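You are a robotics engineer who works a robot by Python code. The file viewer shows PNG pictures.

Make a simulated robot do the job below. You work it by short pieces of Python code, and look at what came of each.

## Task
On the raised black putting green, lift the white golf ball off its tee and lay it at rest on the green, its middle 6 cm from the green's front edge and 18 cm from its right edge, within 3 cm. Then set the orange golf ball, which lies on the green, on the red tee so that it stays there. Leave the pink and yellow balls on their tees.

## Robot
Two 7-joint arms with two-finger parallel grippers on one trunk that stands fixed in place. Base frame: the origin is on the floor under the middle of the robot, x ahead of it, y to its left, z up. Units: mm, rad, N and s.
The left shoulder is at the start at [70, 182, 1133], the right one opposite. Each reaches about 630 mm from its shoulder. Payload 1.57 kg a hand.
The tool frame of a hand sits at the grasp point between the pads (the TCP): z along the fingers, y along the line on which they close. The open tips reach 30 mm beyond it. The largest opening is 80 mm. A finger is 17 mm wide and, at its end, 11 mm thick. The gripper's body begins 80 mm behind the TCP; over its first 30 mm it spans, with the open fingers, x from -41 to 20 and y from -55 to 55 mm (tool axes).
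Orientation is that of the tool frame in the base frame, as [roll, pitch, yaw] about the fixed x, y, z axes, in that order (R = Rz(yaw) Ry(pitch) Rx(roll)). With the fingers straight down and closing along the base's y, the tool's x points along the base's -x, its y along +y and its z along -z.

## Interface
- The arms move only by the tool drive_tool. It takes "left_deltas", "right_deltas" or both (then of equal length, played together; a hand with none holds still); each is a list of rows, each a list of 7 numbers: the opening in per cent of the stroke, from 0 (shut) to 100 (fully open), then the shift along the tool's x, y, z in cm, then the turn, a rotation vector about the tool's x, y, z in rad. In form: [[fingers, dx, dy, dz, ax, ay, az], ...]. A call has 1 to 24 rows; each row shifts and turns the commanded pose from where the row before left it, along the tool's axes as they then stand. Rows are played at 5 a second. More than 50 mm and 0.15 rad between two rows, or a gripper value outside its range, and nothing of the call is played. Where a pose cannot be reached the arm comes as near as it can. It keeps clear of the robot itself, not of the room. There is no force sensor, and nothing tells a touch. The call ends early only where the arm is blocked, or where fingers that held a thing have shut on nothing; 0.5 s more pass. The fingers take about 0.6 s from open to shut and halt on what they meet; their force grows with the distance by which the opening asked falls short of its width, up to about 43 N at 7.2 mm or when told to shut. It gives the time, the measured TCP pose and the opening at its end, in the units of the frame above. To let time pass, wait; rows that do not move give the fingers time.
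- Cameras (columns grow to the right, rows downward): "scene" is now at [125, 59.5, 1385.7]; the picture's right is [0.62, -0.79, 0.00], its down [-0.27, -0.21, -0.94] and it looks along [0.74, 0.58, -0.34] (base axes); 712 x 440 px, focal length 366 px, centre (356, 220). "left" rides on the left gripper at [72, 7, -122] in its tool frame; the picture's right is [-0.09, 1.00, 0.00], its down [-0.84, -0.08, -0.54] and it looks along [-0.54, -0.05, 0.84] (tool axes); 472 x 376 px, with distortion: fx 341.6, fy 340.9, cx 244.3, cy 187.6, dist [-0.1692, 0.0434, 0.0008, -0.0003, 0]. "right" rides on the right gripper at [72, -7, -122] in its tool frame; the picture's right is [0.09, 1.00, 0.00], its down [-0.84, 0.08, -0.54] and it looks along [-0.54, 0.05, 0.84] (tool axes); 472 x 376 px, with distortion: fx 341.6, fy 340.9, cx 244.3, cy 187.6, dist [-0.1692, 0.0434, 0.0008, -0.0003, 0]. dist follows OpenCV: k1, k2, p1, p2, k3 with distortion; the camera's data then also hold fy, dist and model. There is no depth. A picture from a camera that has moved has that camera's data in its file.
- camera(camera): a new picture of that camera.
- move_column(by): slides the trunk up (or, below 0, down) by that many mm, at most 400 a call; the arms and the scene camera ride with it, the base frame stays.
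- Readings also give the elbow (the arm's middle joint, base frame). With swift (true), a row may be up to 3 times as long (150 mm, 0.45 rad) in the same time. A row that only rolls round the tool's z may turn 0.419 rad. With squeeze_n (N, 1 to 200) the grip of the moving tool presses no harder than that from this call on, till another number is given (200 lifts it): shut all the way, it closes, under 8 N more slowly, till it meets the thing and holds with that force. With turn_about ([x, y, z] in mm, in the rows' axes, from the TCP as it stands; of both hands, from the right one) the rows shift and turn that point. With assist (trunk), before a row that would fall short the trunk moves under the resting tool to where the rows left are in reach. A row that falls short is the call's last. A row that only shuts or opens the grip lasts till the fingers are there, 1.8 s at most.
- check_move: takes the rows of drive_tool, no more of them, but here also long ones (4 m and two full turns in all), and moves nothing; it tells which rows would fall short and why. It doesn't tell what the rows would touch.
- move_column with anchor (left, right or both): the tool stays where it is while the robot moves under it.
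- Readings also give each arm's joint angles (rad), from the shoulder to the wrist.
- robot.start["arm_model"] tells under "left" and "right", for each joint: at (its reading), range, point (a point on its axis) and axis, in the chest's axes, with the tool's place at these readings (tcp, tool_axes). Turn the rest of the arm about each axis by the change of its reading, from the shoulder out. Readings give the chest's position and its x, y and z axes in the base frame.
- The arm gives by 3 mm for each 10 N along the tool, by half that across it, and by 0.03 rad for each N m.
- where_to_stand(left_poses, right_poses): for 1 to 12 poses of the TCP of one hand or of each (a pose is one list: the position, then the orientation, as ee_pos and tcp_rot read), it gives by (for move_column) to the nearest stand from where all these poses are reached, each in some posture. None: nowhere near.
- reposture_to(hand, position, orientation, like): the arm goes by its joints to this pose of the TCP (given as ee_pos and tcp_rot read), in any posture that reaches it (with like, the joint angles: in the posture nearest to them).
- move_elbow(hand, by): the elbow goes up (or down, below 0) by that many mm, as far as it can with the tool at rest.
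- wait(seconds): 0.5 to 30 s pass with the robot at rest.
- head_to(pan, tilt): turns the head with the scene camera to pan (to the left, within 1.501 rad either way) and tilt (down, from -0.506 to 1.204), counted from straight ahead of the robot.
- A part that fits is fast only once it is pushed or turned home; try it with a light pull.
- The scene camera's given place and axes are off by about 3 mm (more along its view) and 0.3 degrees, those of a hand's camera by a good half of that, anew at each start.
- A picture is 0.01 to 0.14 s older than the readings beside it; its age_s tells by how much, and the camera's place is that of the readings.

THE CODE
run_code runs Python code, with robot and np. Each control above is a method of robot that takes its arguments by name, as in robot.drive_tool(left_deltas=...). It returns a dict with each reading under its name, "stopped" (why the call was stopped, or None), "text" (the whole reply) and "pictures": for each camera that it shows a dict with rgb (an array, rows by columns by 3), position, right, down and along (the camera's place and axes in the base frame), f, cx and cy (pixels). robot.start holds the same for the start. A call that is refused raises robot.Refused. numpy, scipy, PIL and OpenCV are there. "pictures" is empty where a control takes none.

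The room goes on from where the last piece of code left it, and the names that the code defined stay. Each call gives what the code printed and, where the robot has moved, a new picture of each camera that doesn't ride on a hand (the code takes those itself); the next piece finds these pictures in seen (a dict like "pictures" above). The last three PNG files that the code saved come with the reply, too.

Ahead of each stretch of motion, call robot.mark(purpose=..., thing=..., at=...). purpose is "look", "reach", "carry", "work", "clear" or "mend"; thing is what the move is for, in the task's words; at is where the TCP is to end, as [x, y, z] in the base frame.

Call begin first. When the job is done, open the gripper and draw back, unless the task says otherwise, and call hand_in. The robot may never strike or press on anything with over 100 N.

Request:
begin()

```text
The code runs in /workdir/runs/start0.
time_s: 0.0
left_ee_pos: [221.0, 245.9, 1162.5]
left_tcp_rot: [-3.139, 0.0, -3.141]
left_gripper_width: 80.3
left_joint angles: [0.14, 2.255, 0.623, 1.845, -0.625, 1.95, -2.487]
left_elbow: [65.4, 344.1, 1280.8]
right_ee_pos: [229.3, 13.0, 1209.5]
right_tcp_rot: [3.14, -0.001, -3.141]
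right_gripper_width: 80.0
right_joint angles: [2.56, -0.002, -1.435, 1.124, -0.646, 2.009, -1.719]
right_elbow: [187.5, -159.6, 1315.9]
trunk travel left (down, up): [-771.0, 169.0]
chest position: [1.1, 1.7, 1134.4]
chest axes: [[1.0, 0.0, -0.0013], [0.0, 1.0, -0.0015], [0.0013, 0.0015, 1.0]]
head pan, tilt: [0.667, 0.351]
at 0 s; pictures: scene
```

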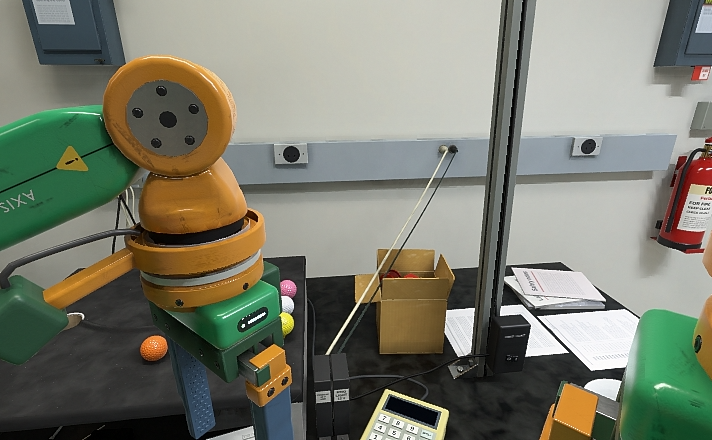

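```python
from PIL import Image
import json
print(robot.start.keys())
print(robot.start['arm_model'])
def save(p,name,s=1):
    im=Image.fromarray(np.asarray(p['rgb']).astype('uint8'))
    if s!=1: im=im.resize((int(im.width*s),int(im.height*s)),Image.LANCZOS)
    im.save(name)
P0={}
for c in ['scene','left','right']:
    r=robot.camera(camera=c)
    p=r['pictures'][c];P0[c]=p
    print(c,{k:v for k,v in p.items() if k!='rgb'})
    save(p,c+'0.png',2)
```

```text
dict_keys(['stopped', 'text', 'time_s', 'left_ee_pos', 'left_tcp_rot', 'left_gripper_width', 'left_joint angles', 'left_elbow', 'right_ee_pos', 'right_tcp_rot', 'right_gripper_width', 'right_joint angles', 'right_elbow', 'trunk travel left (down, up)', 'chest position', 'chest axes', 'head pan, tilt', 'pictures', 'arm_model'])
{'left': {'at': [0.1398, 2.25462, 0.62273, 1.84481, -0.62448, 1.94971, -2.48762], 'range': [[-1.15192, 2.96706], [-0.40143, 2.56563], [-2.56563, 2.56563], [0.03491, 2.51327], [-2.86234, 2.86234], [-2.00713, 2.00713], [-3.00197, 3.00197]], 'point': [[68.5, 128.1, 0.1], [68.5, 180.4, 0.2], [62.7, 231.1, 41.2], [65.7, 341.2, 149.6], [115.8, 319.2, 190.4], [216.9, 241.7, 241.3], [217.0, 241.8, 186.3]], 'axis': [[0.0, -1.0, -0.0015], [0.9901, -0.0002, 0.1407], [0.0889, -0.7742, -0.6267], [0.666, 0.514, -0.5406], [-0.7371, 0.565, -0.3708], [0.6074, 0.7944, 0.003], [-0.0027, -0.0018, 1.0]], 'slides': [False, False, False, False, False, False, False], 'tcp': [217.4, 242.1, 31.3], 'tool_axes': [[-1.0, -0.0012, -0.0027], [-0.0012, 1.0, 0.0018], [0.0027, 0.0018, -1.0]]}, 'right': {'at': [2.5611, -0.00122, -1.43396, 1.12486, -0.64525, 2.0094, -1.71845], 'range': [[-1.15192, 2.96706], [-0.40143, 2.56563], [-2.56563, 2.56563], [0.03491, 2.51327], [-2.86234, 2.86234], [-2.00713, 2.00713], [-3.00197, 3.00197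]], 'point': [[68.5, -131.5, -0.3], [68.5, -183.7, -0.4], [104.4, -183.7, 54.5], [185.5, -161.5, 184.1], [206.2, -113.5, 227.9], [224.4, 9.1, 286.7], [224.5, 9.3, 231.7]], 'axis': [[0.0, -1.0, -0.0015], [0.8369, 0.0008, -0.5473], [0.5473, -0.0001, 0.8369], [-0.829, -0.1373, 0.5422], [0.1325, 0.8936, 0.4288], [-0.9891, 0.1473, -0.0014], [0.002, 0.0043, -1.0]], 'slides': [False, False, False, False, False, False, False], 'tcp': [224.8, 10.0, 76.7], 'tool_axes': [[-1.0, 0.0002, -0.002], [0.0002, 1.0, 0.0043], [0.002, 0.0043, -1.0]]}}
scene {'position': array([ 125. ,   59.5, 1385.7]), 'right': array([ 6.178e-01, -7.863e-01,  4.000e-04]), 'down': array([-0.2708, -0.2132, -0.9387]), 'along': array([ 0.7382,  0.5799, -0.3447]), 'f': 365.8, 'cx': 356.0, 'cy': 220.0, 'age_s': 0.122}
left {'position': array([ 147.8,  252.2, 1286.4]), 'right': array([ 0.0926,  0.9957, -0.0013]), 'down': array([ 0.8368, -0.0772,  0.542 ]), 'along': array([ 0.5396, -0.0513, -0.8403]), 'f': 341.6, 'cx': 244.3, 'cy': 187.6, 'fy': 340.9, 'dist': array([-0.1692,  0.0434,  0.0008, -0.0003,  0.    ]), 'model': 'radial', 'age_s': 0.121}
right {'position': array([ 154.9,    6.5, 1331.4]), 'right': array([-9.190e-02,  9.958e-01,  7.000e-04]), 'down': array([0.8377, 0.0769, 0.5407]), 'along': array([ 0.5383,  0.0502, -0.8412]), 'f': 341.6, 'cx': 244.3, 'cy': 187.6, 'fy': 340.9, 'dist': array([-0.1692,  0.0434,  0.0008, -0.0003,  0.    ]), 'model': 'radial', 'age_s': 0.102}
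at 0 s; pictures: scene0.png, left0.png, right0.png
```

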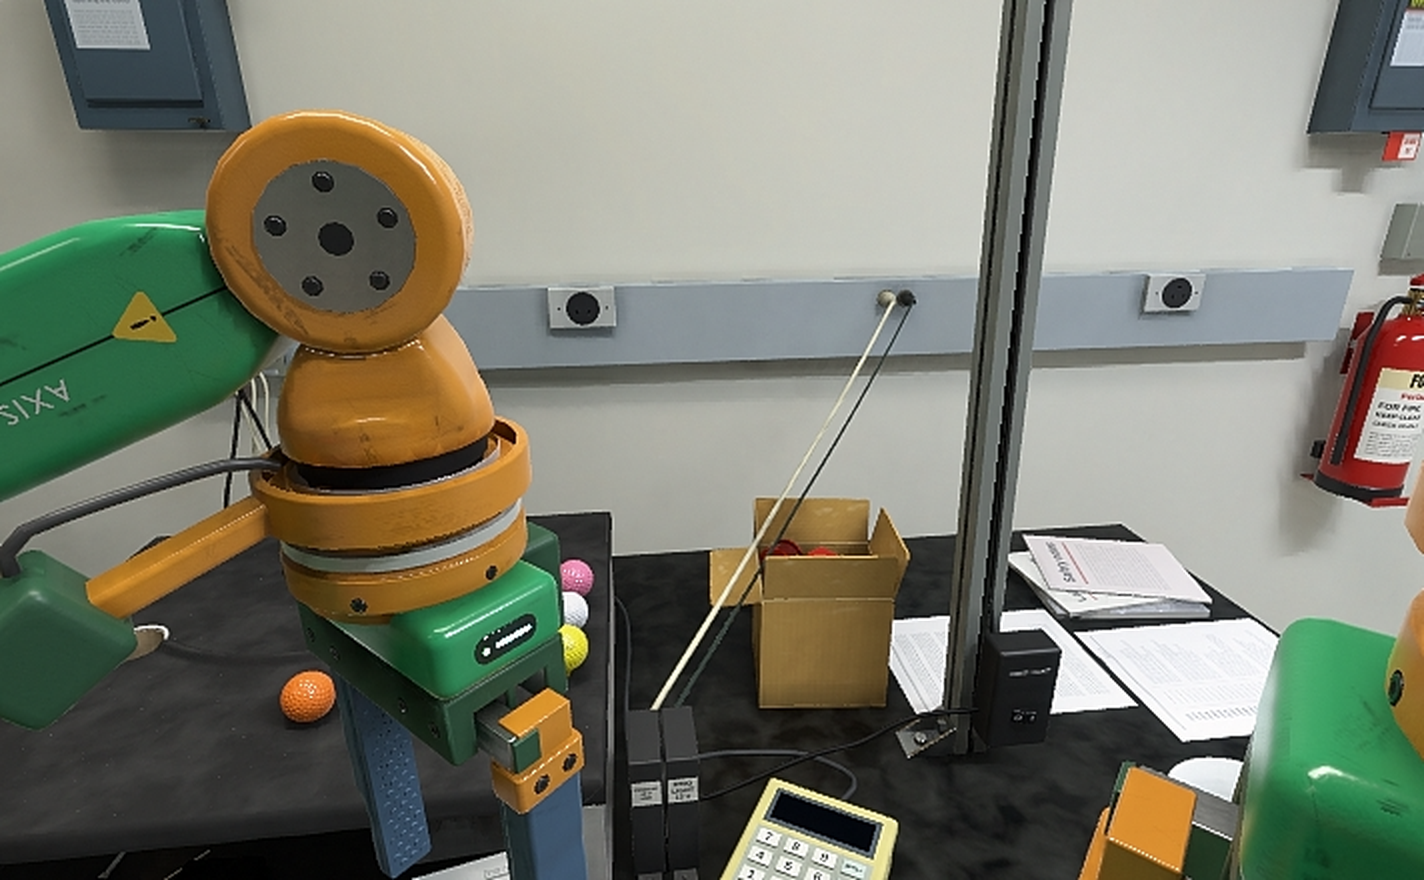

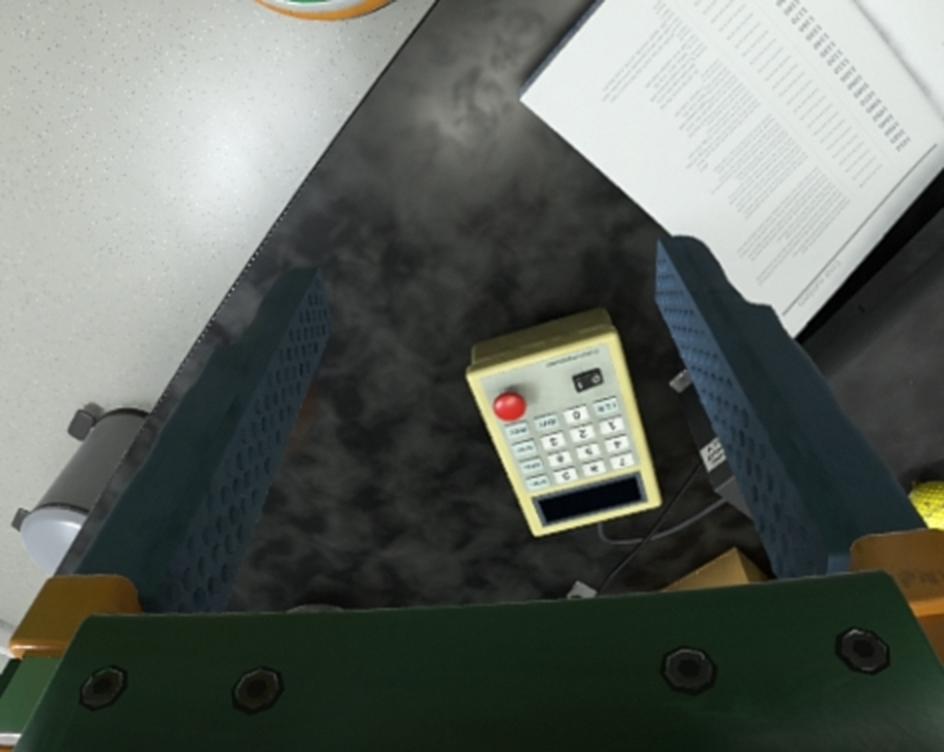

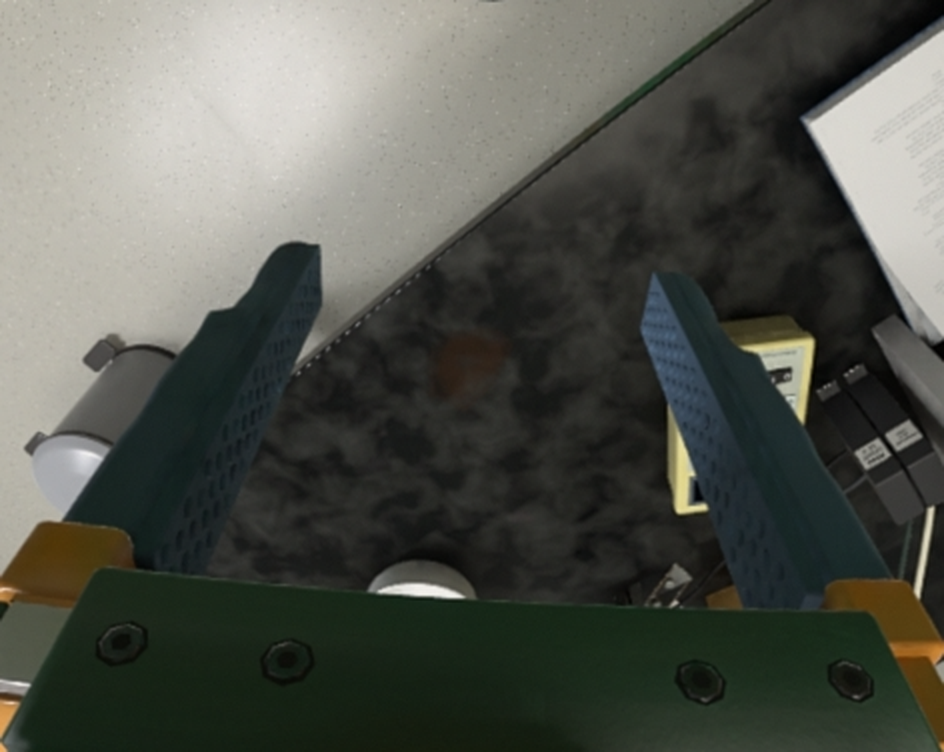

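```python
import cv2
from scipy.spatial.transform import Rotation as Rot
def ray(p,u,v):
    if 'dist' in p:
        K=np.array([[p['f'],0,p['cx']],[0,p['fy'],p['cy']],[0,0,1]])
        x,y=cv2.undistortPointsIter(np.array([[[u,v]]],float),K,np.array(p['dist']),None,None,(3,100,1e-9))[0,0]
    else:
        x,y=(u-p['cx'])/p['f'],(v-p['cy'])/p['f']
    d=x*np.array(p['right'])+y*np.array(p['down'])+np.array(p['along'])
    return d/np.linalg.norm(d)
def proj(p,X):
    X=np.atleast_2d(X)-p['position']
    c=np.stack([X@p['right'],X@p['down'],X@p['along']],1)
    if 'dist' in p:
        K=np.array([[p['f'],0,p['cx']],[0,p['fy'],p['cy']],[0,0,1]])
        return cv2.projectPoints(c,np.zeros(3),np.zeros(3),K,np.array(p['dist']))[0][:,0]
    return np.stack([p['cx']+p['f']*c[:,0]/c[:,2],p['cy']+p['f']*c[:,1]/c[:,2]],1)
def onz(p,u,v,z):
    d=ray(p,u,v);return p['position']+d*(z-p['position'][2])/d[2]
def crop(p,box,name,s=6):
    im=Image.fromarray(np.asarray(p['rgb']).astype('uint8')).crop(box)
    im.resize((im.width*s,im.height*s),Image.BICUBIC).save(name)
p=P0['scene']
a=np.arccos(ray(p,153.5,335.5)@ray(p,153.5,361.5));print(a,p['position']+ray(p,153.5,348.5)*21.35/np.sin(a/2))
robot.mark(purpose='look',thing='putting green',at=[221,246,1162])
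r=robot.head_to(pan=1.0,tilt=0.65)
print(r['text'])
```

```text
0.056802696488790536 [314.28728362 650.67348276 961.52256925]
time_s: 1.0
left_ee_pos: [220.6, 245.9, 1162.3]
left_tcp_rot: [-3.139, -0.002, -3.141]
left_gripper_width: 80.3
left_joint angles: [0.141, 2.253, 0.621, 1.847, -0.623, 1.95, -2.487]
left_elbow: [65.4, 344.1, 1280.8]
right_ee_pos: [229.0, 13.1, 1209.5]
right_tcp_rot: [3.141, -0.003, -3.141]
right_gripper_width: 80.0
right_joint angles: [2.562, -0.002, -1.433, 1.124, -0.644, 2.011, -1.717]
right_elbow: [187.4, -156.9, 1318.0]
trunk travel left (down, up): [-771.0, 169.0]
chest position: [1.1, 1.7, 1134.4]
chest axes: [[1.0, 0.0, -0.0013], [0.0, 1.0, -0.0015], [0.0013, 0.0015, 1.0]]
head pan, tilt: [0.667, 0.351]
cut short: leg 1
at 1 s; pictures: scene
```

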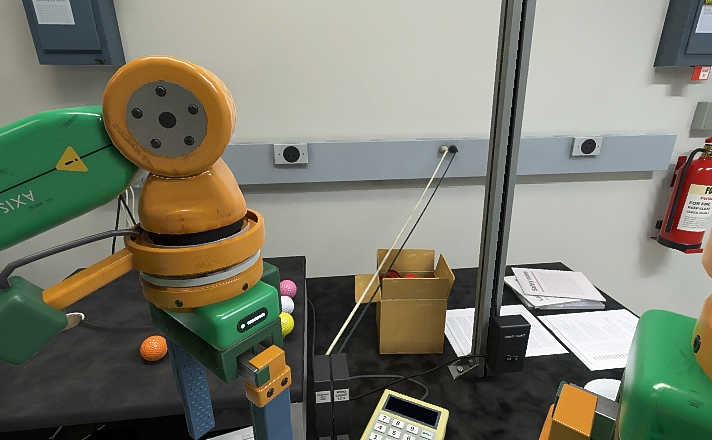

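```python
print(r['stopped'])
def avgpic(c,n=6):
    ps=[robot.camera(camera=c)['pictures'][c] for i in range(n)]
    p=dict(ps[-1]);p['rgb']=np.mean([q['rgb'].astype(float) for q in ps],0).round().astype('uint8');return p
S1=avgpic('scene',4);L1=avgpic('left',4);R1=avgpic('right',4)
def cropg(p,box,name,s=6,g=0.6):
    a=(255*(np.asarray(p['rgb'])/255.)**g).astype('uint8')
    im=Image.fromarray(a).crop(box)
    im.resize((im.width*s,im.height*s),Image.BICUBIC).save(name)
cropg(S1,(0,230,360,440),'a.png',4)
cropg(L1,(236,0,472,310),'b.png',4)
cropg(R1,(300,0,472,310),'c.png',4)
```

```text
None
at 1 s; pictures: a.png, b.png, c.png
```

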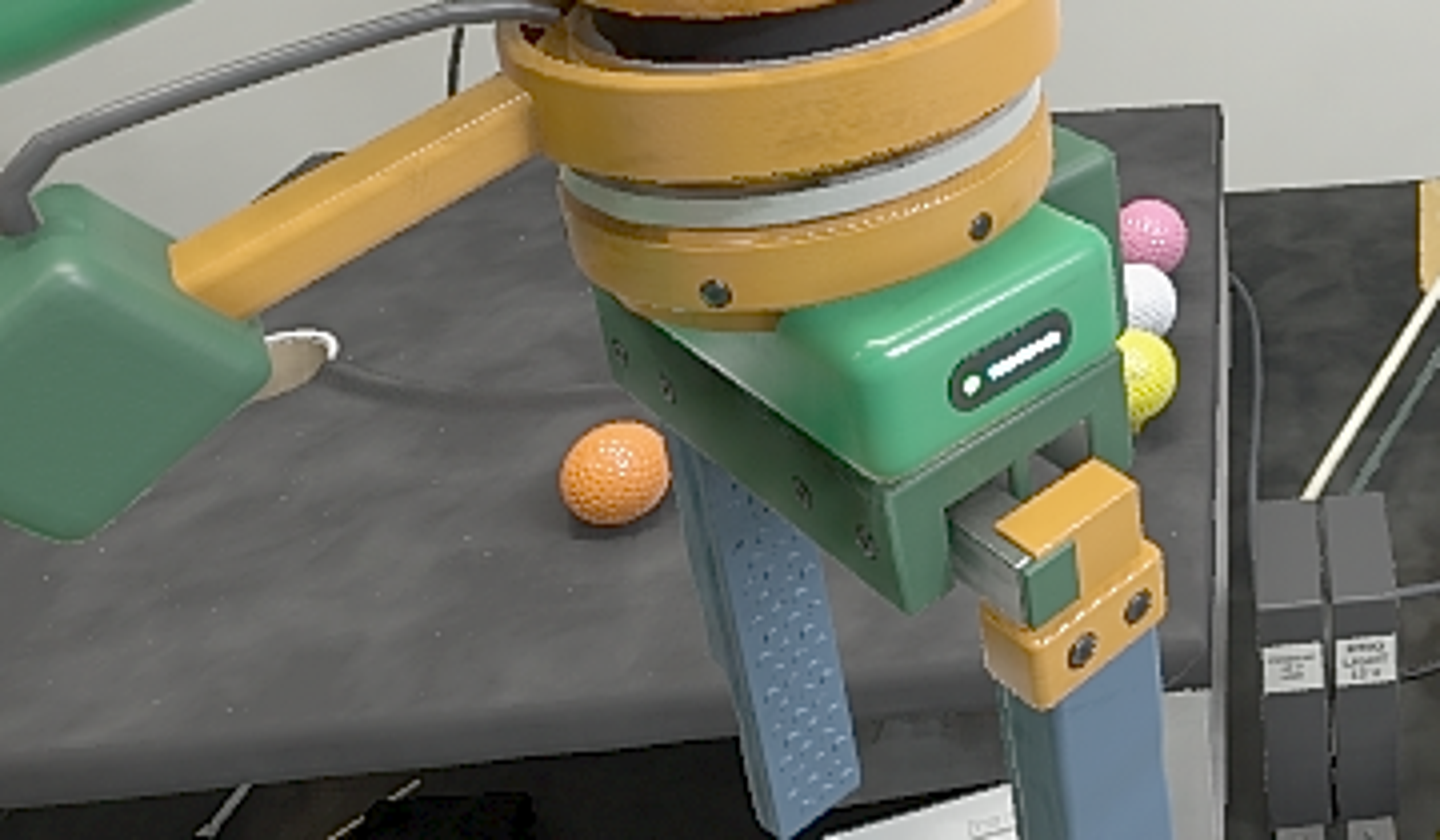

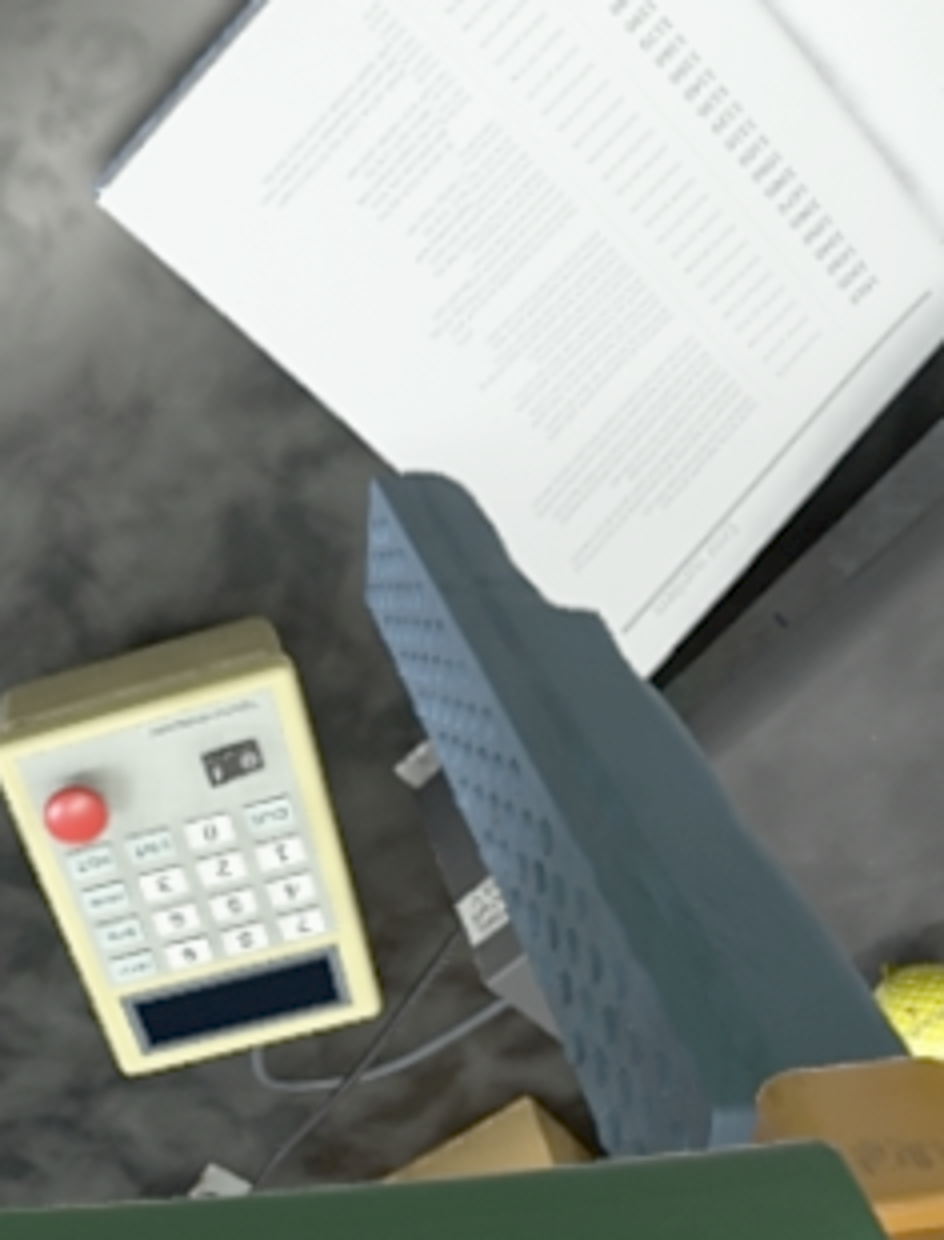

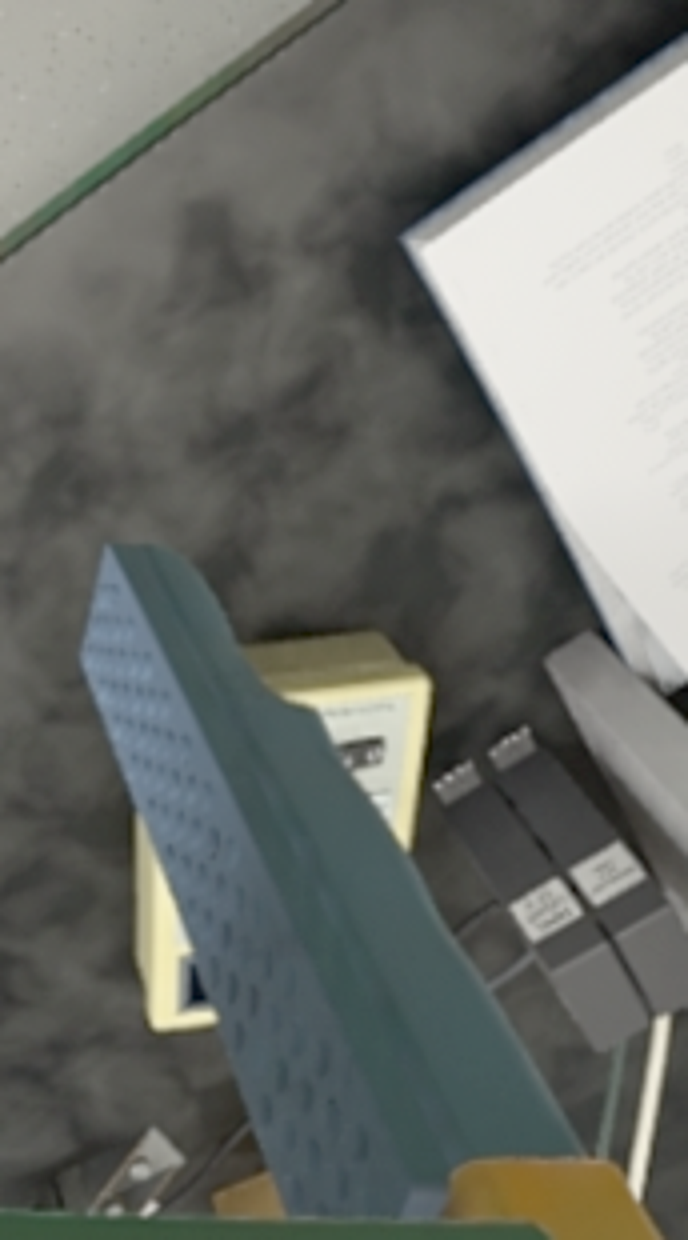

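```python
np.set_printoptions(precision=3,suppress=True)
def tri(obs):
    A=np.zeros((3,3));b=np.zeros(3)
    for p,u,v in obs:
        d=ray(p,u,v);M=np.eye(3)-np.outer(d,d);A+=M;b+=M@p['position']
    X=np.linalg.solve(A,b)
    return X,[np.linalg.norm(np.cross(X-p['position'],ray(p,u,v))) for p,u,v in obs]
print('yellow',tri([(S1,282.5,323.5),(L1,470,254)]))
print('keypad corner',tri([(S1,448,409),(L1,236+125/4,1075/4),(R1,300+152/4,1030/4)]))
print('book',tri([(L1,236+100/4,198/4),(R1,300+403/4,240/4)]))
def sphere_from_pts(p,pts,R=21.35):
    D=np.array([ray(p,u,v) for u,v in pts])
    keep=np.ones(len(D),bool)
    for it in range(4):
        n=np.linalg.lstsq(D[keep],np.ones(keep.sum()),rcond=None)[0]
        c=1/np.linalg.norm(n);ax=n*c
        res=(np.arccos(np.clip(D@ax,-1,1))-np.arccos(c))*p['f']
        keep=np.abs(res)<max(0.3,2*res[keep].std())
    return p['position']+ax*R/np.sqrt(1-c*c),res[keep].std(),keep.sum()
cropg(S1,(135,330,175,370),'a.png',20,1)
cropg(S1,(265,275,315,345),'b.png',14,1)
for z in [900,930,960]:
    print(z,[onz(S1,u,v,z).round() for u,v in [(305,256),(301,395),(0,420),(180,402),(82,268)]])
```

```text
yellow (array([528.154, 567.512, 930.057]), [np.float64(1.7039343265486702), np.float64(1.7039343265486064)])
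keypad corner (array([644.058, 249.648, 813.295]), [np.float64(2.64655899365797), np.float64(0.6915100865468172), np.float64(2.011828134788038)])
book (array([237.081, 266.295, 787.773]), [np.float64(1.0043343187288731), np.float64(1.0043343187288567)])
900 [array([820., 802., 900.]), array([441., 424., 900.]), array([119., 755., 900.]), array([308., 569., 900.]), array([ 374., 1243.,  900.])]
930 [array([777., 756., 930.]), array([421., 402., 930.]), array([119., 712., 930.]), array([297., 538., 930.]), array([ 359., 1170.,  930.])]
960 [array([734., 711., 960.]), array([402., 379., 960.]), array([119., 669., 960.]), array([286., 506., 960.]), array([ 343., 1097.,  960.])]
at 1 s; pictures: a.png, b.png
```

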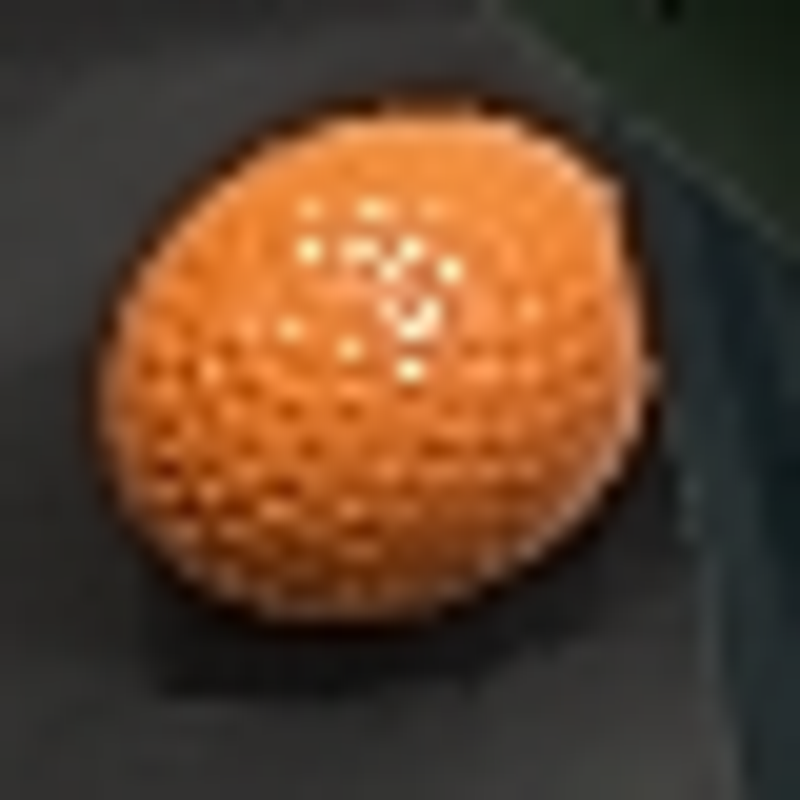

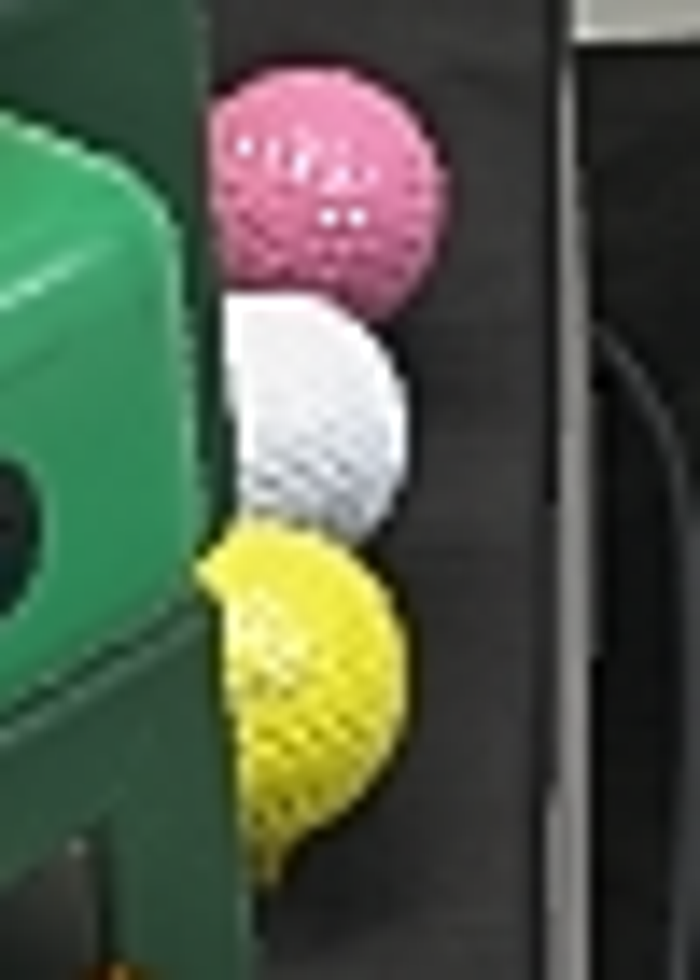

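```python
from scipy.ndimage import map_coordinates
def edgepts(p,c,r0,score,angs,w=5):
    img=score(np.asarray(p['rgb']).astype(float));pts=[]
    rs=np.arange(r0-w,r0+w,0.1)
    for a in np.radians(angs):
        u=c[0]+rs*np.cos(a);v=c[1]+rs*np.sin(a)
        s=map_coordinates(img,[v,u],order=3)
        g=-np.gradient(s);i=np.argmax(g)
        pts.append((u[i],v[i]))
    return np.array(pts)
red=lambda a:a[...,0]
def fitball(p,c,r0,score,angs,w=5,R=21.35):
    pts=edgepts(p,c,r0,score,angs,w)
    return sphere_from_pts(p,pts+OFF,R)
for OFF in (0.5,):
    print('orange',fitball(S1,(153.3,348),13.5,red,np.arange(20,320,6),4))
    print('pink',fitball(S1,(287,289),9.5,red,np.arange(-130,55,6),3))
    print('white',fitball(S1,(283.5,305.3),10.5,lambda a:a[...,1],np.arange(-100,55,6),3))
    print('yellow',fitball(S1,(282.7,323.2),11,red,np.arange(-50,70,6),3))
    print('yellowL',fitball(L1,(468,252),12,red,np.arange(150,280,6),5))
```

```text
orange (array([321.054, 667.742, 949.042]), np.float64(0.11118685147194111), np.int64(48))
pink (array([588.635, 619.434, 959.536]), np.float64(0.09134190499415228), np.int64(30))
white (array([551.511, 587.926, 948.944]), np.float64(0.10106650786521866), np.int64(26))
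yellow (array([501.14 , 533.018, 958.125]), np.float64(0.0791106532933917), np.int64(20))
yellowL (array([753.645, 748.858, 704.973]), np.float64(0.540120946804183), np.int64(18))
at 1 s; pictures: none, as the robot has not moved
```

```python
def outline(p,X,R=21.35,n=60):
    d=X-p['position'];L=np.linalg.norm(d);d=d/L
    a=np.cross(d,[0,0,1.]);a/=np.linalg.norm(a);b=np.cross(d,a)
    t=np.linspace(0,2*np.pi,n)[:,None];s=R/L
    return proj(p,p['position']+L*(d*np.sqrt(1-s*s)+s*(a*np.cos(t)+b*np.sin(t))))
from PIL import ImageDraw
def show(p,box,name,s=6,g=1,lines=(),cols=('red','lime','cyan','magenta','yellow','blue')):
    a=(255*(np.asarray(p['rgb'])/255.)**g).astype('uint8')
    im=Image.fromarray(a).crop(box);im=im.resize((int(im.width*s),int(im.height*s)),Image.BICUBIC)
    dr=ImageDraw.Draw(im)
    for i,l in enumerate(lines):
        l=(np.atleast_2d(l)-np.array(box[:2]))*s
        if len(l)==1: 
            x,y=l[0];dr.line([x-6,y,x+6,y],fill=cols[i%len(cols)]);dr.line([x,y-6,x,y+6],fill=cols[i%len(cols)])
        else: dr.line([tuple(q) for q in l],fill=cols[i%len(cols)])
    im.save(name)
Y=np.array([501.14 , 533.018, 958.125]);d=Y-S1['position']
ls=[]
for k in [0.9,0.95,1,1.05]:
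    X=S1['position']+d*k;print(X);ls.append(outline(L1,X,21.35*k))
show(L1,(420,215,490,285),'a.png',12,0.7,ls)
def Rtool(yaw,tilt,roll=0):
    # fingers lean 'tilt' from straight down toward heading 'yaw'; roll about tool z
    R0=np.diag([-1.,1,-1])
    return Rot.from_euler('z',yaw,degrees=True).as_matrix()@Rot.from_euler('y',-tilt,degrees=True).as_matrix()@R0@Rot.from_euler('z',roll,degrees=True).as_matrix()
def eul(R): return Rot.from_matrix(R).as_euler('xyz')
for tilt in [30,45,60,70,80]:
    try:
        q=robot.where_to_stand(left_poses=[[551,588,950,*eul(Rtool(42,tilt))]])
        print(tilt,q['text'])
    except Exception as e: print(e)
```

```text
[ 463.526  485.666 1000.882]
[482.333 509.342 979.504]
[501.14  533.018 958.125]
[519.947 556.694 936.746]
30 by: None
45 by: None
60 by: None
70 by: None
80 by: None
at 1 s; pictures: scene, a.png
```

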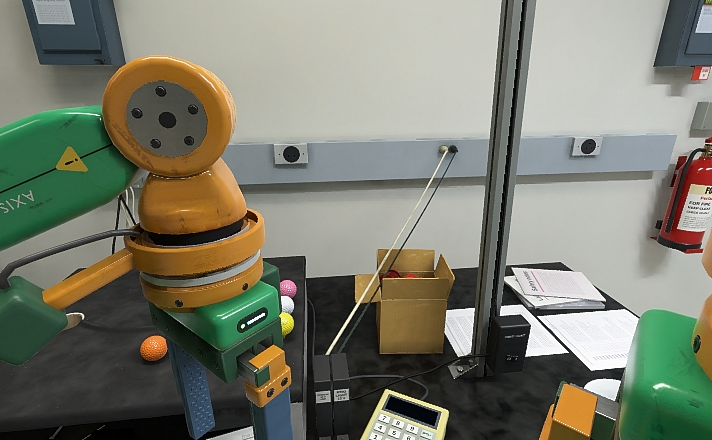

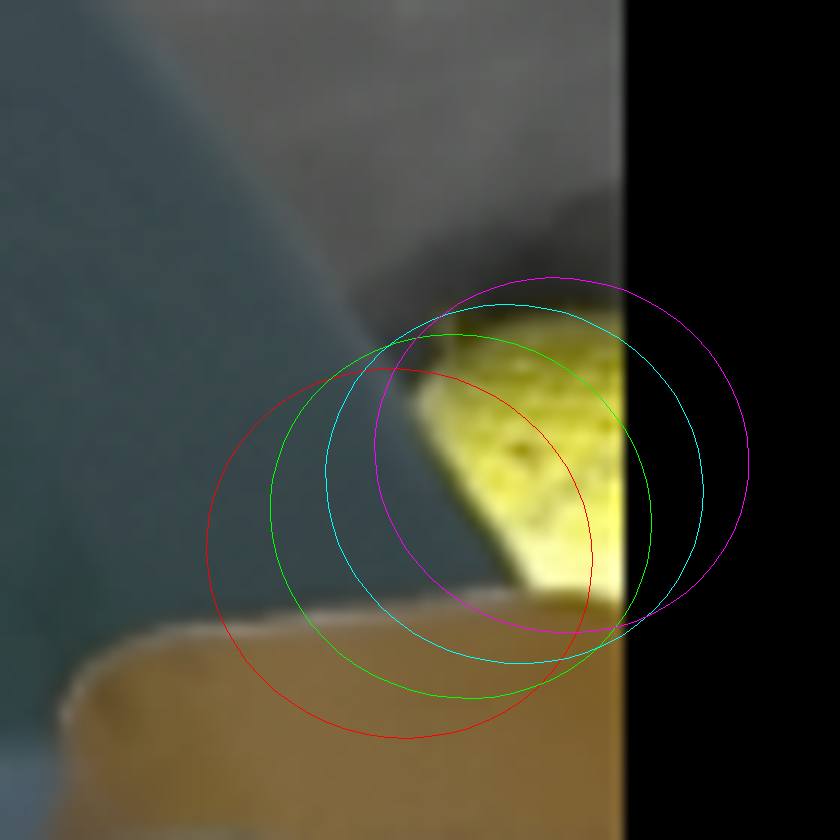

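```python
sh=np.array([69.6,182,1134])
for tilt in [45,55,65,75,85]:
  for roll in [180,0]:
    out=[]
    for D in [560,580,590,600,610,620,630]:
        X=[sh[0]+D*np.cos(np.radians(40.5)),sh[1]+D*np.sin(np.radians(40.5)),955]
        q=robot.where_to_stand(left_poses=[[*X,*eul(Rtool(40.5,tilt,roll))]])
        out.append((D,q['by']))
    print(tilt,roll,out)
```

```text
45 180 [(560, None), (580, None), (590, None), (600, None), (610, None), (620, None), (630, None)]
45 0 [(560, None), (580, None), (590, None), (600, None), (610, None), (620, None), (630, None)]
55 180 [(560, 0.0), (580, None), (590, None), (600, None), (610, None), (620, None), (630, None)]
55 0 [(560, 0.0), (580, None), (590, None), (600, None), (610, None), (620, None), (630, None)]
65 180 [(560, -100.0), (580, -100.0), (590, -100.0), (600, None), (610, None), (620, None), (630, None)]
65 0 [(560, -100.0), (580, -100.0), (590, -100.0), (600, None), (610, None), (620, None), (630, None)]
75 180 [(560, -100.0), (580, -100.0), (590, -100.0), (600, -100.0), (610, None), (620, None), (630, None)]
75 0 [(560, -100.0), (580, -100.0), (590, -100.0), (600, -100.0), (610, None), (620, None), (630, None)]
85 180 [(560, -100.0), (580, -100.0), (590, -100.0), (600, -100.0), (610, None), (620, None), (630, None)]
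85 0 [(560, -100.0), (580, -100.0), (590, -100.0), (600, -100.0), (610, None), (620, None), (630, None)]
at 1 s; pictures: scene
```

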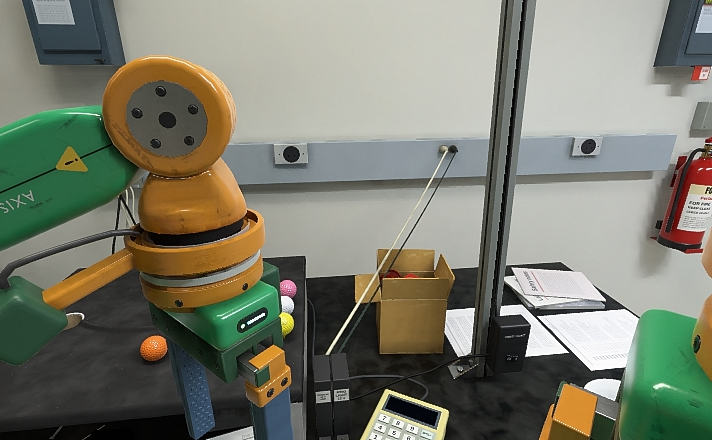

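```python
from scipy.optimize import least_squares
from scipy.spatial.transform import Slerp
AM=robot.start['arm_model']
def fk(q,hand='left',chest=np.array([1.1,1.7,1134.4]),full=False):
    m=AM[hand];R=np.eye(3);t=np.zeros(3);pts=[]
    for i in range(7):
        a=np.array(m['axis'][i]);a=a/np.linalg.norm(a);p=np.array(m['point'][i])
        pts.append(R@p+t)
        Ri=Rot.from_rotvec(a*(q[i]-m['at'][i])).as_matrix()
        t=t+R@(p-Ri@p);R=R@Ri
    C=np.array(robot.start['chest axes']).T
    X=C@(R@np.array(m['tcp'])+t)+chest;Rt=C@R@np.array(m['tool_axes']).T
    if full: return X,Rt,np.array(pts)@C.T+chest
    return X,Rt
rng=np.array(AM['left']['range'])
def ik(X,R,q0,chest=np.array([1.1,1.7,1134.4]),w=0.5):
    def f(q):
        x,r=fk(q,chest=chest)
        return np.r_[x-X,200*Rot.from_matrix(r@R.T).as_rotvec(),w*(q-q0)]
    s=least_squares(f,np.clip(q0,rng[:,0]+1e-3,rng[:,1]-1e-3),bounds=(rng[:,0],rng[:,1]))
    return s.x,np.linalg.norm(s.fun[:6])
def state():
    r=robot.camera(camera='scene');return r
def pose(r): return np.array(r['left_ee_pos']),Rot.from_euler('xyz',r['left_tcp_rot']).as_matrix()
def rows_from(X0,R0,poses):
    rows=[]
    for g,X,R in poses:
        rows.append([float(g),*(R0.T@(X-X0)/10).tolist(),*Rot.from_matrix(R0.T@R).as_rotvec().tolist()]);X0,R0=X,R
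    return rows
st=state();print(st['text'])
X0,R0=pose(r);q=np.array(r['left_joint angles'])
Xg=np.array([380,440,1090.])
for sgn in (1,-1):
    qq=q.copy();poses=[]
    for s in np.linspace(0,1,25)[1:]:
        X=X0+(Xg-X0)*s;R=Rtool(42*s,55*s,sgn*180*s);poses.append((100,X,R))
        qq,e=ik(X,R,qq)
        if round(s*24)%3==0: print(round(s,2),qq,round(e,1),fk(qq,full=True)[2][3].round())
    rows=rows_from(X0,R0,poses)
    print(max(np.linalg.norm(x[4:]) for x in rows))
    print(robot.check_move(left_deltas=rows)['text'])
```

```text
taken
0.12 [ 0.135  2.097  0.656  1.884 -0.819  1.944 -2.806] 0.0 [  71.  364. 1257.]
0.25 [-0.06   1.901  0.951  1.981 -1.038  2.007 -3.002] 10.8 [  88.  383. 1221.]
0.38 [-0.386  1.837  1.316  2.222 -1.212  2.007 -3.002] 53.4 [ 104.  387. 1205.]
0.5 [-0.563  1.887  1.411  2.461 -1.393  2.007 -3.002] 93.3 [ 120.  383. 1208.]
0.62 [ 0.344  2.566 -0.649  2.513 -2.549  0.47  -3.002] 95.8 [  27.  312. 1306.]
0.75 [ 0.208  2.566 -0.704  2.316 -2.862  0.305 -3.002] 83.3 [  50.  313. 1309.]
0.88 [-0.103  2.566 -0.506  2.389 -2.862  0.796 -3.002] 99.2 [ 107.  310. 1309.]
1.0 [-0.499  2.566 -0.368  2.369 -2.862  1.265 -3.002] 131.4 [ 174.  308. 1281.]
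0.12225913476420949
left hand would fall short: row 6, 7, 8, 9, 10, 11, 12, 13, 14, 15, 16, 17, 18, 19, 20, 21, 22, 23, 24 (row 6: the arm would meet the robot's body; short by 9.0 mm and 0.087 rad; another posture of the arm reaches the last pose; with assist the robot looks for a place from which the rows are in reach)
0.12 [ 0.257  2.205  0.451  1.884 -0.761  1.847 -2.122] 0.0 [  54.  352. 1272.]
0.25 [ 0.376  2.182  0.283  1.928 -0.883  1.729 -1.728] 0.0 [  42.  357. 1263.]
0.38 [ 0.48   2.182  0.11   1.979 -1.004  1.585 -1.312] 0.0 [  31.  360. 1257.]
0.5 [ 0.548  2.205 -0.052  2.033 -1.128  1.413 -0.867] 0.0 [  22.  359. 1256.]
0.62 [ 0.561  2.239 -0.186  2.086 -1.276  1.227 -0.372] 0.0 [  18.  356. 1258.]
0.75 [ 0.517  2.253 -0.277  2.127 -1.482  1.067  0.195] 0.0 [  23.  355. 1260.]
0.88 [ 0.441  2.197 -0.311  2.144 -1.773  1.017  0.827] 0.0 [  37.  363. 1254.]
1.0 [ 0.352  2.039 -0.28   2.125 -2.096  1.114  1.414] 0.0 [  58.  380. 1229.]
0.16627485997640326
every row is in reach
at 1 s; pictures: scene
```

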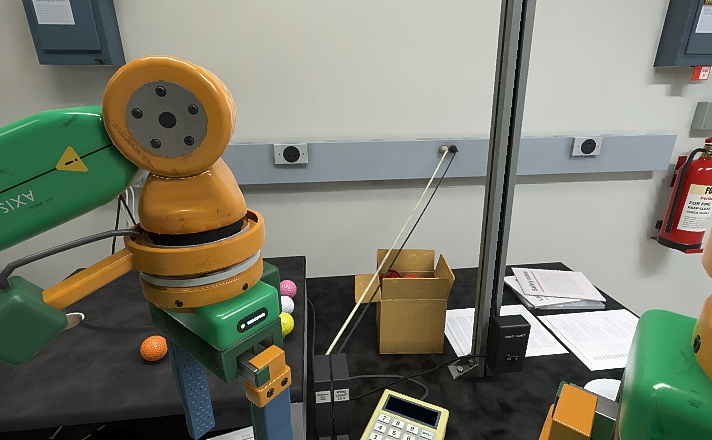

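```python
def ease(n):
    # trapezoid-like profile
    v=np.ones(n)
    if n>=4: v[0]=v[-1]=0.5
    return np.cumsum(v)/v.sum()
def line(X0,R0,X1,R1,g0,g1=None,step=40,ang=0.135,n=None):
    g1=g0 if g1 is None else g1
    rv=Rot.from_matrix(R1@R0.T).as_rotvec()
    if n is None: n=int(np.ceil(max(np.linalg.norm(X1-X0)/step,np.linalg.norm(rv)/ang,1)))+1
    return [(g0+(g1-g0)*s,X0+(X1-X0)*s,Rot.from_rotvec(rv*s).as_matrix()@R0) for s in ease(n)]
X1=np.array([305,340,1110.]);Ra=Rtool(48,25,0)
poses=line(X0,R0,X1,Ra,100)
rows=rows_from(X0,R0,poses);print(len(rows))
c=robot.check_move(left_deltas=rows)['text'];print(c)
if 'every row' in c:
    robot.mark(purpose='reach',thing='white golf ball',at=X1.tolist())
    r=robot.drive_tool(left_deltas=rows);print(r['text'])
    L2=avgpic('left',3);S2=avgpic('scene',3)
    cropg(L2,(0,0,472,376),'a.png',3,0.8);cropg(S2,(0,220,400,440),'b.png',4,0.7)
```

```text
8
every row is in reach
time_s: 3.7
left_ee_pos: [303.4, 338.2, 1111.7]
left_tcp_rot: [-3.141, 0.437, -2.299]
left_gripper_width: 80.3
left_joint angles: [0.234, 2.229, 0.216, 2.044, -1.208, 1.545, -1.812]
left_elbow: [57.1, 353.9, 1270.6]
right_ee_pos: [229.1, 13.1, 1209.5]
right_tcp_rot: [3.141, -0.003, -3.141]
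right_gripper_width: 80.0
right_joint angles: [2.562, -0.003, -1.433, 1.121, -0.644, 2.014, -1.719]
right_elbow: [187.4, -156.9, 1318.0]
left joints allow a turn about the tool's z of: [1.222, -4.887]
trunk travel left (down, up): [-771.0, 169.0]
chest position: [1.7, 2.0, 1133.3]
chest axes: [[1.0, 0.0, -0.0014], [0.0, 1.0, -0.0016], [0.0014, 0.0016, 1.0]]
head pan, tilt: [0.667, 0.351]
at 4 s; pictures: scene, a.png, b.png
```

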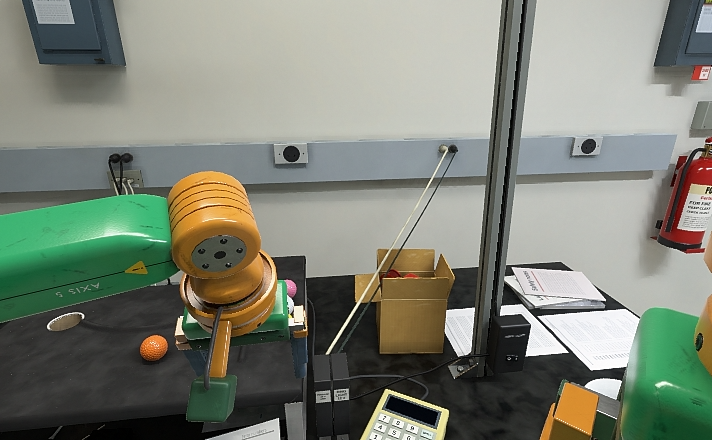

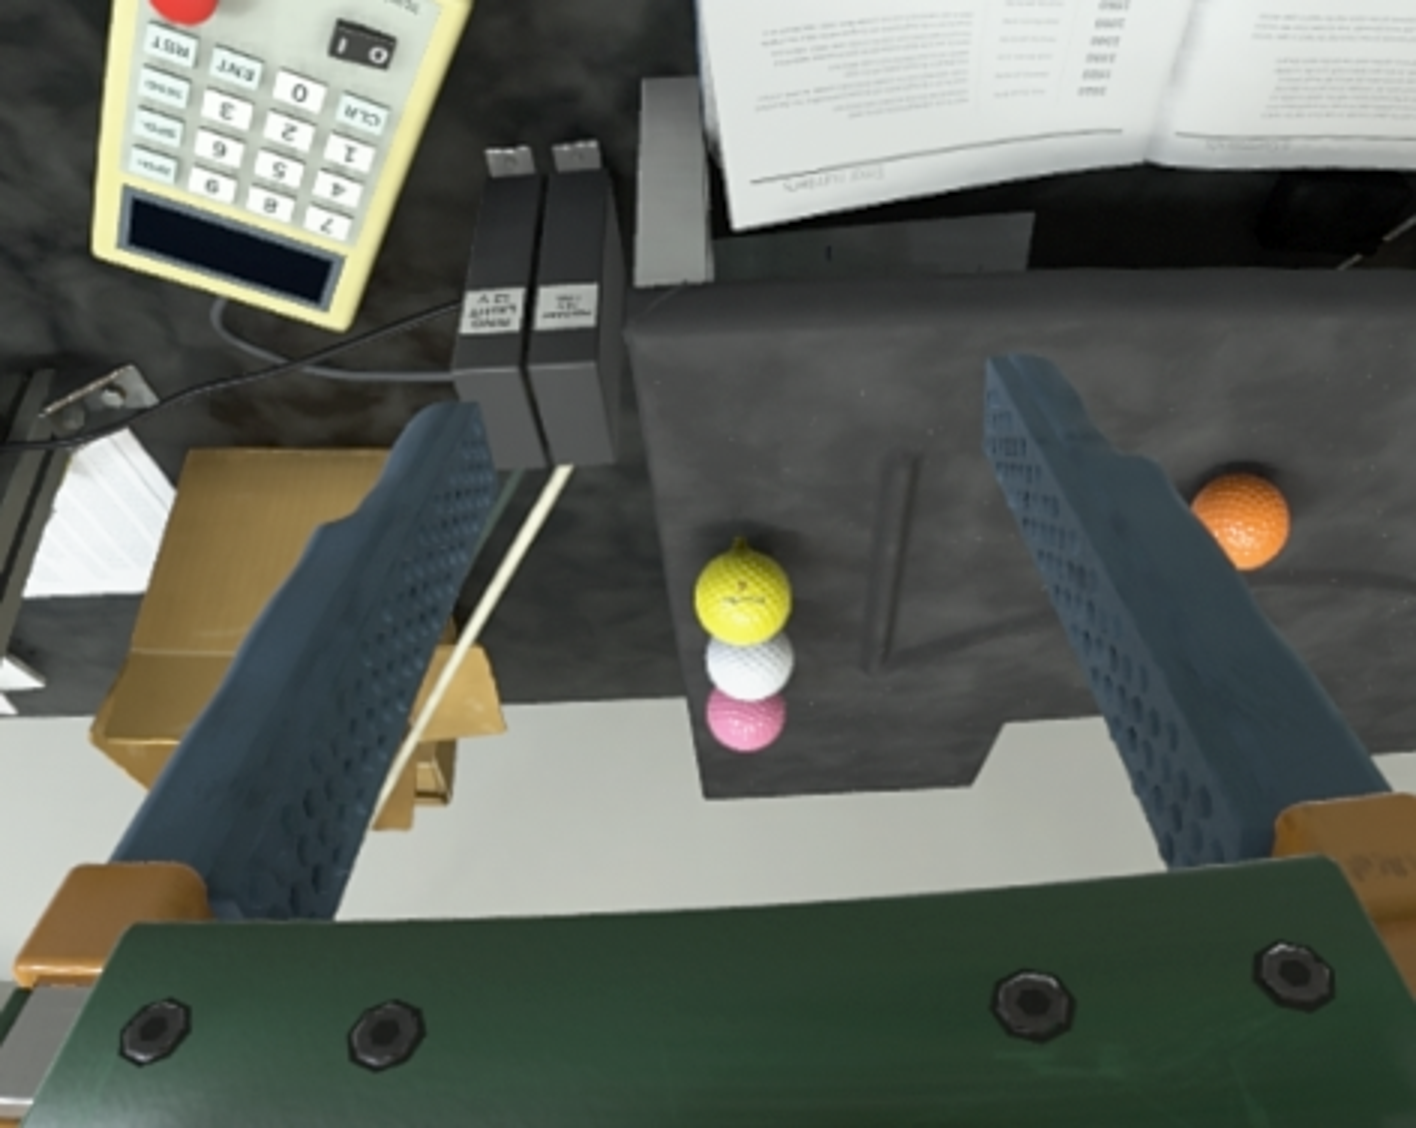

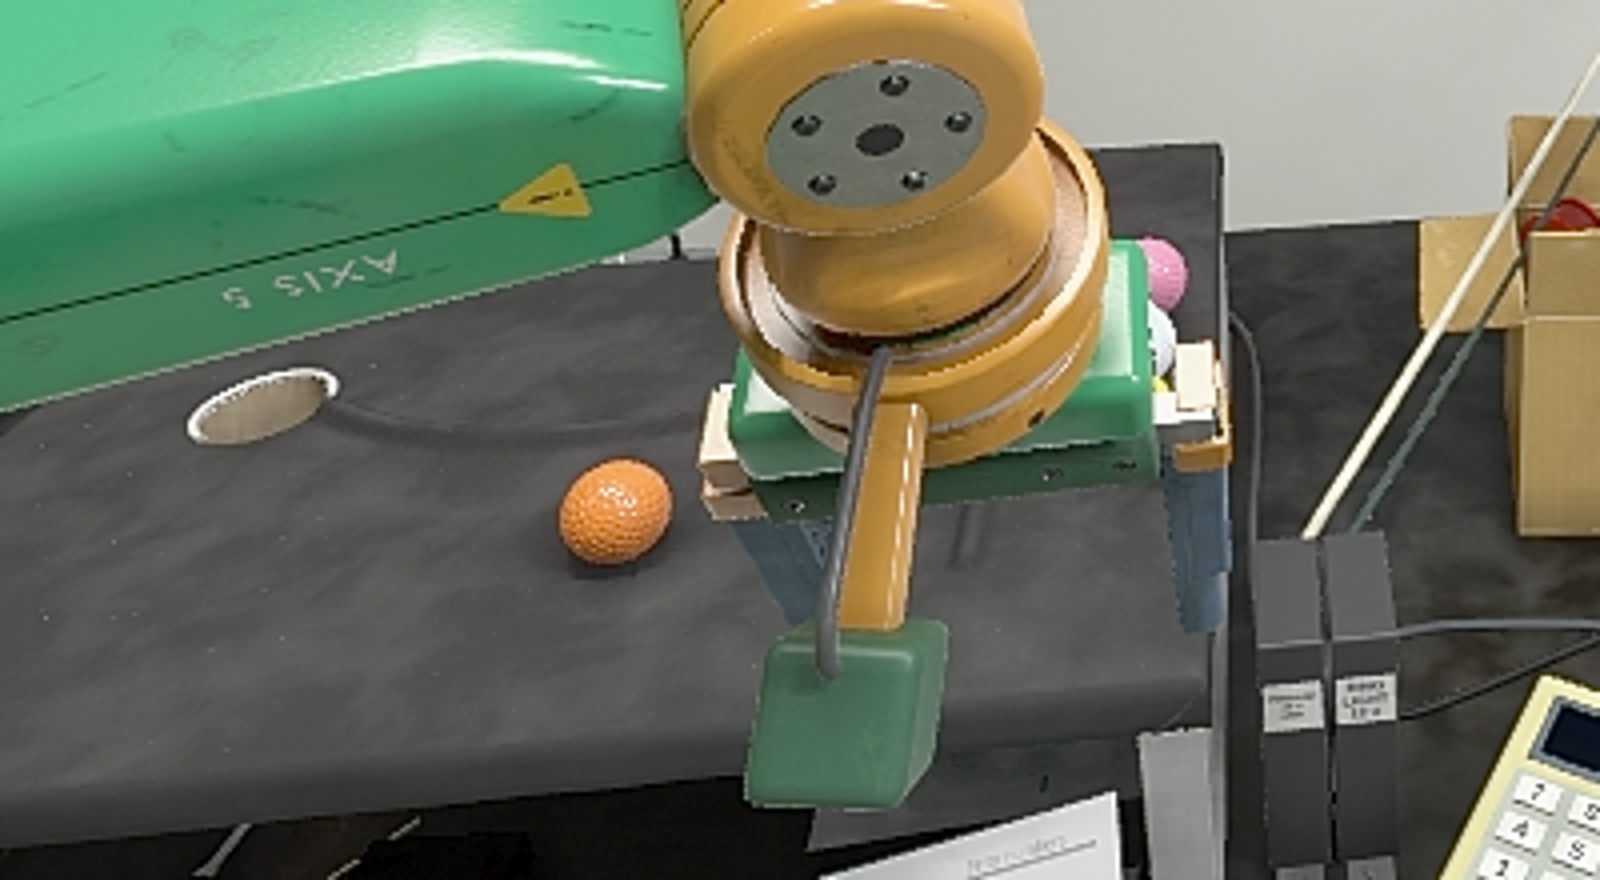

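```python
OFF=0.5
grn=lambda a:a[...,1]
blu=lambda a:a[...,2]
E={}
E['orange']=[(S2,edgepts(S2,(153.3,347.5),13.5,red,np.arange(0,360,6),4)),(L2,edgepts(L2,(413,173.5),16,red,np.arange(-150,80,6),4))]
E['pink']=[(S1,edgepts(S1,(287,289),9.5,red,np.arange(-130,55,6),3)),(L2,edgepts(L2,(248.2,237),13,red,np.arange(-15,205,6),3))]
E['white']=[(S1,edgepts(S1,(283.5,305.3),10.5,grn,np.arange(-100,55,6),3)),(L2,edgepts(L2,(249.5,219),14.5,grn,np.arange(-25,200,6),3))]
E['yellow']=[(S1,edgepts(S1,(282.7,323.2),11,red,np.arange(-50,70,6),3)),(L2,edgepts(L2,(247.3,198.5),16,red,np.r_[np.arange(-70,30,6),np.arange(145,245,6)],3))]
def trib(obs):
    A=np.zeros((3,3));b=np.zeros(3);ds=[]
    for p,pts in obs:
        X,s,n=sphere_from_pts(p,pts+OFF);d=X-p['position'];L=np.linalg.norm(d);d/=L;ds.append((p,d,L));print('   mono',X,round(s,2),n)
        M=np.eye(3)-np.outer(d,d);A+=M;b+=M@p['position']
    X=np.linalg.solve(A,b)
    return X,[round(np.linalg.norm(np.cross(X-p['position'],d)),1) for p,d,L in ds],[round(42.7*np.linalg.norm(X-p['position'])/L,1) for p,d,L in ds]
for k in E: print(k,trib(E[k]))
print('keypad corner',tri([(S1,448,409),(L1,236+125/4,1075/4),(R1,300+152/4,1030/4),(L2,93/3,252/3)]))
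print('green corner',tri([(S2,1220/4,220+142/4),(L2,704/3,798/3)]))
show(L2,(200,140,330,270),'a.png',8,0.8,[E[k][1][1]+0.5 for k in E])
```

```text
mono [320.033 664.976 951.016] 0.11 53
   mono [320.054 673.812 953.293] 0.11 31
orange (array([306.533, 620.635, 983.325]), [np.float64(0.9), np.float64(0.9)], [np.float64(39.6), np.float64(37.3)])
   mono [588.635 619.434 959.536] 0.09 30
   mono [589.242 627.775 961.681] 0.09 36
pink (array([584.4  , 618.764, 963.85 ]), [np.float64(3.5), np.float64(3.5)], [np.float64(42.4), np.float64(42.0)])
   mono [551.511 587.926 948.944] 0.1 26
   mono [539.887 582.555 961.967] 0.12 38
white (array([541.569, 580.09 , 959.731]), [np.float64(3.7), np.float64(3.7)], [np.float64(41.8), np.float64(42.7)])
   mono [501.14  533.018 958.125] 0.08 20
   mono [499.013 538.552 962.075] 0.11 34
yellow (array([501.974, 537.923, 958.256]), [np.float64(3.6), np.float64(3.6)], [np.float64(42.9), np.float64(43.0)])
keypad corner (array([645.767, 250.378, 811.234]), [np.float64(2.7547930691222455), np.float64(0.32139486893721914), np.float64(2.135823004563778), np.float64(0.8857090924259351)])
green corner (array([787.989, 772.617, 923.902]), [np.float64(3.7188374289461392), np.float64(3.718837428946198)])
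at 4 s; pictures: a.png
```

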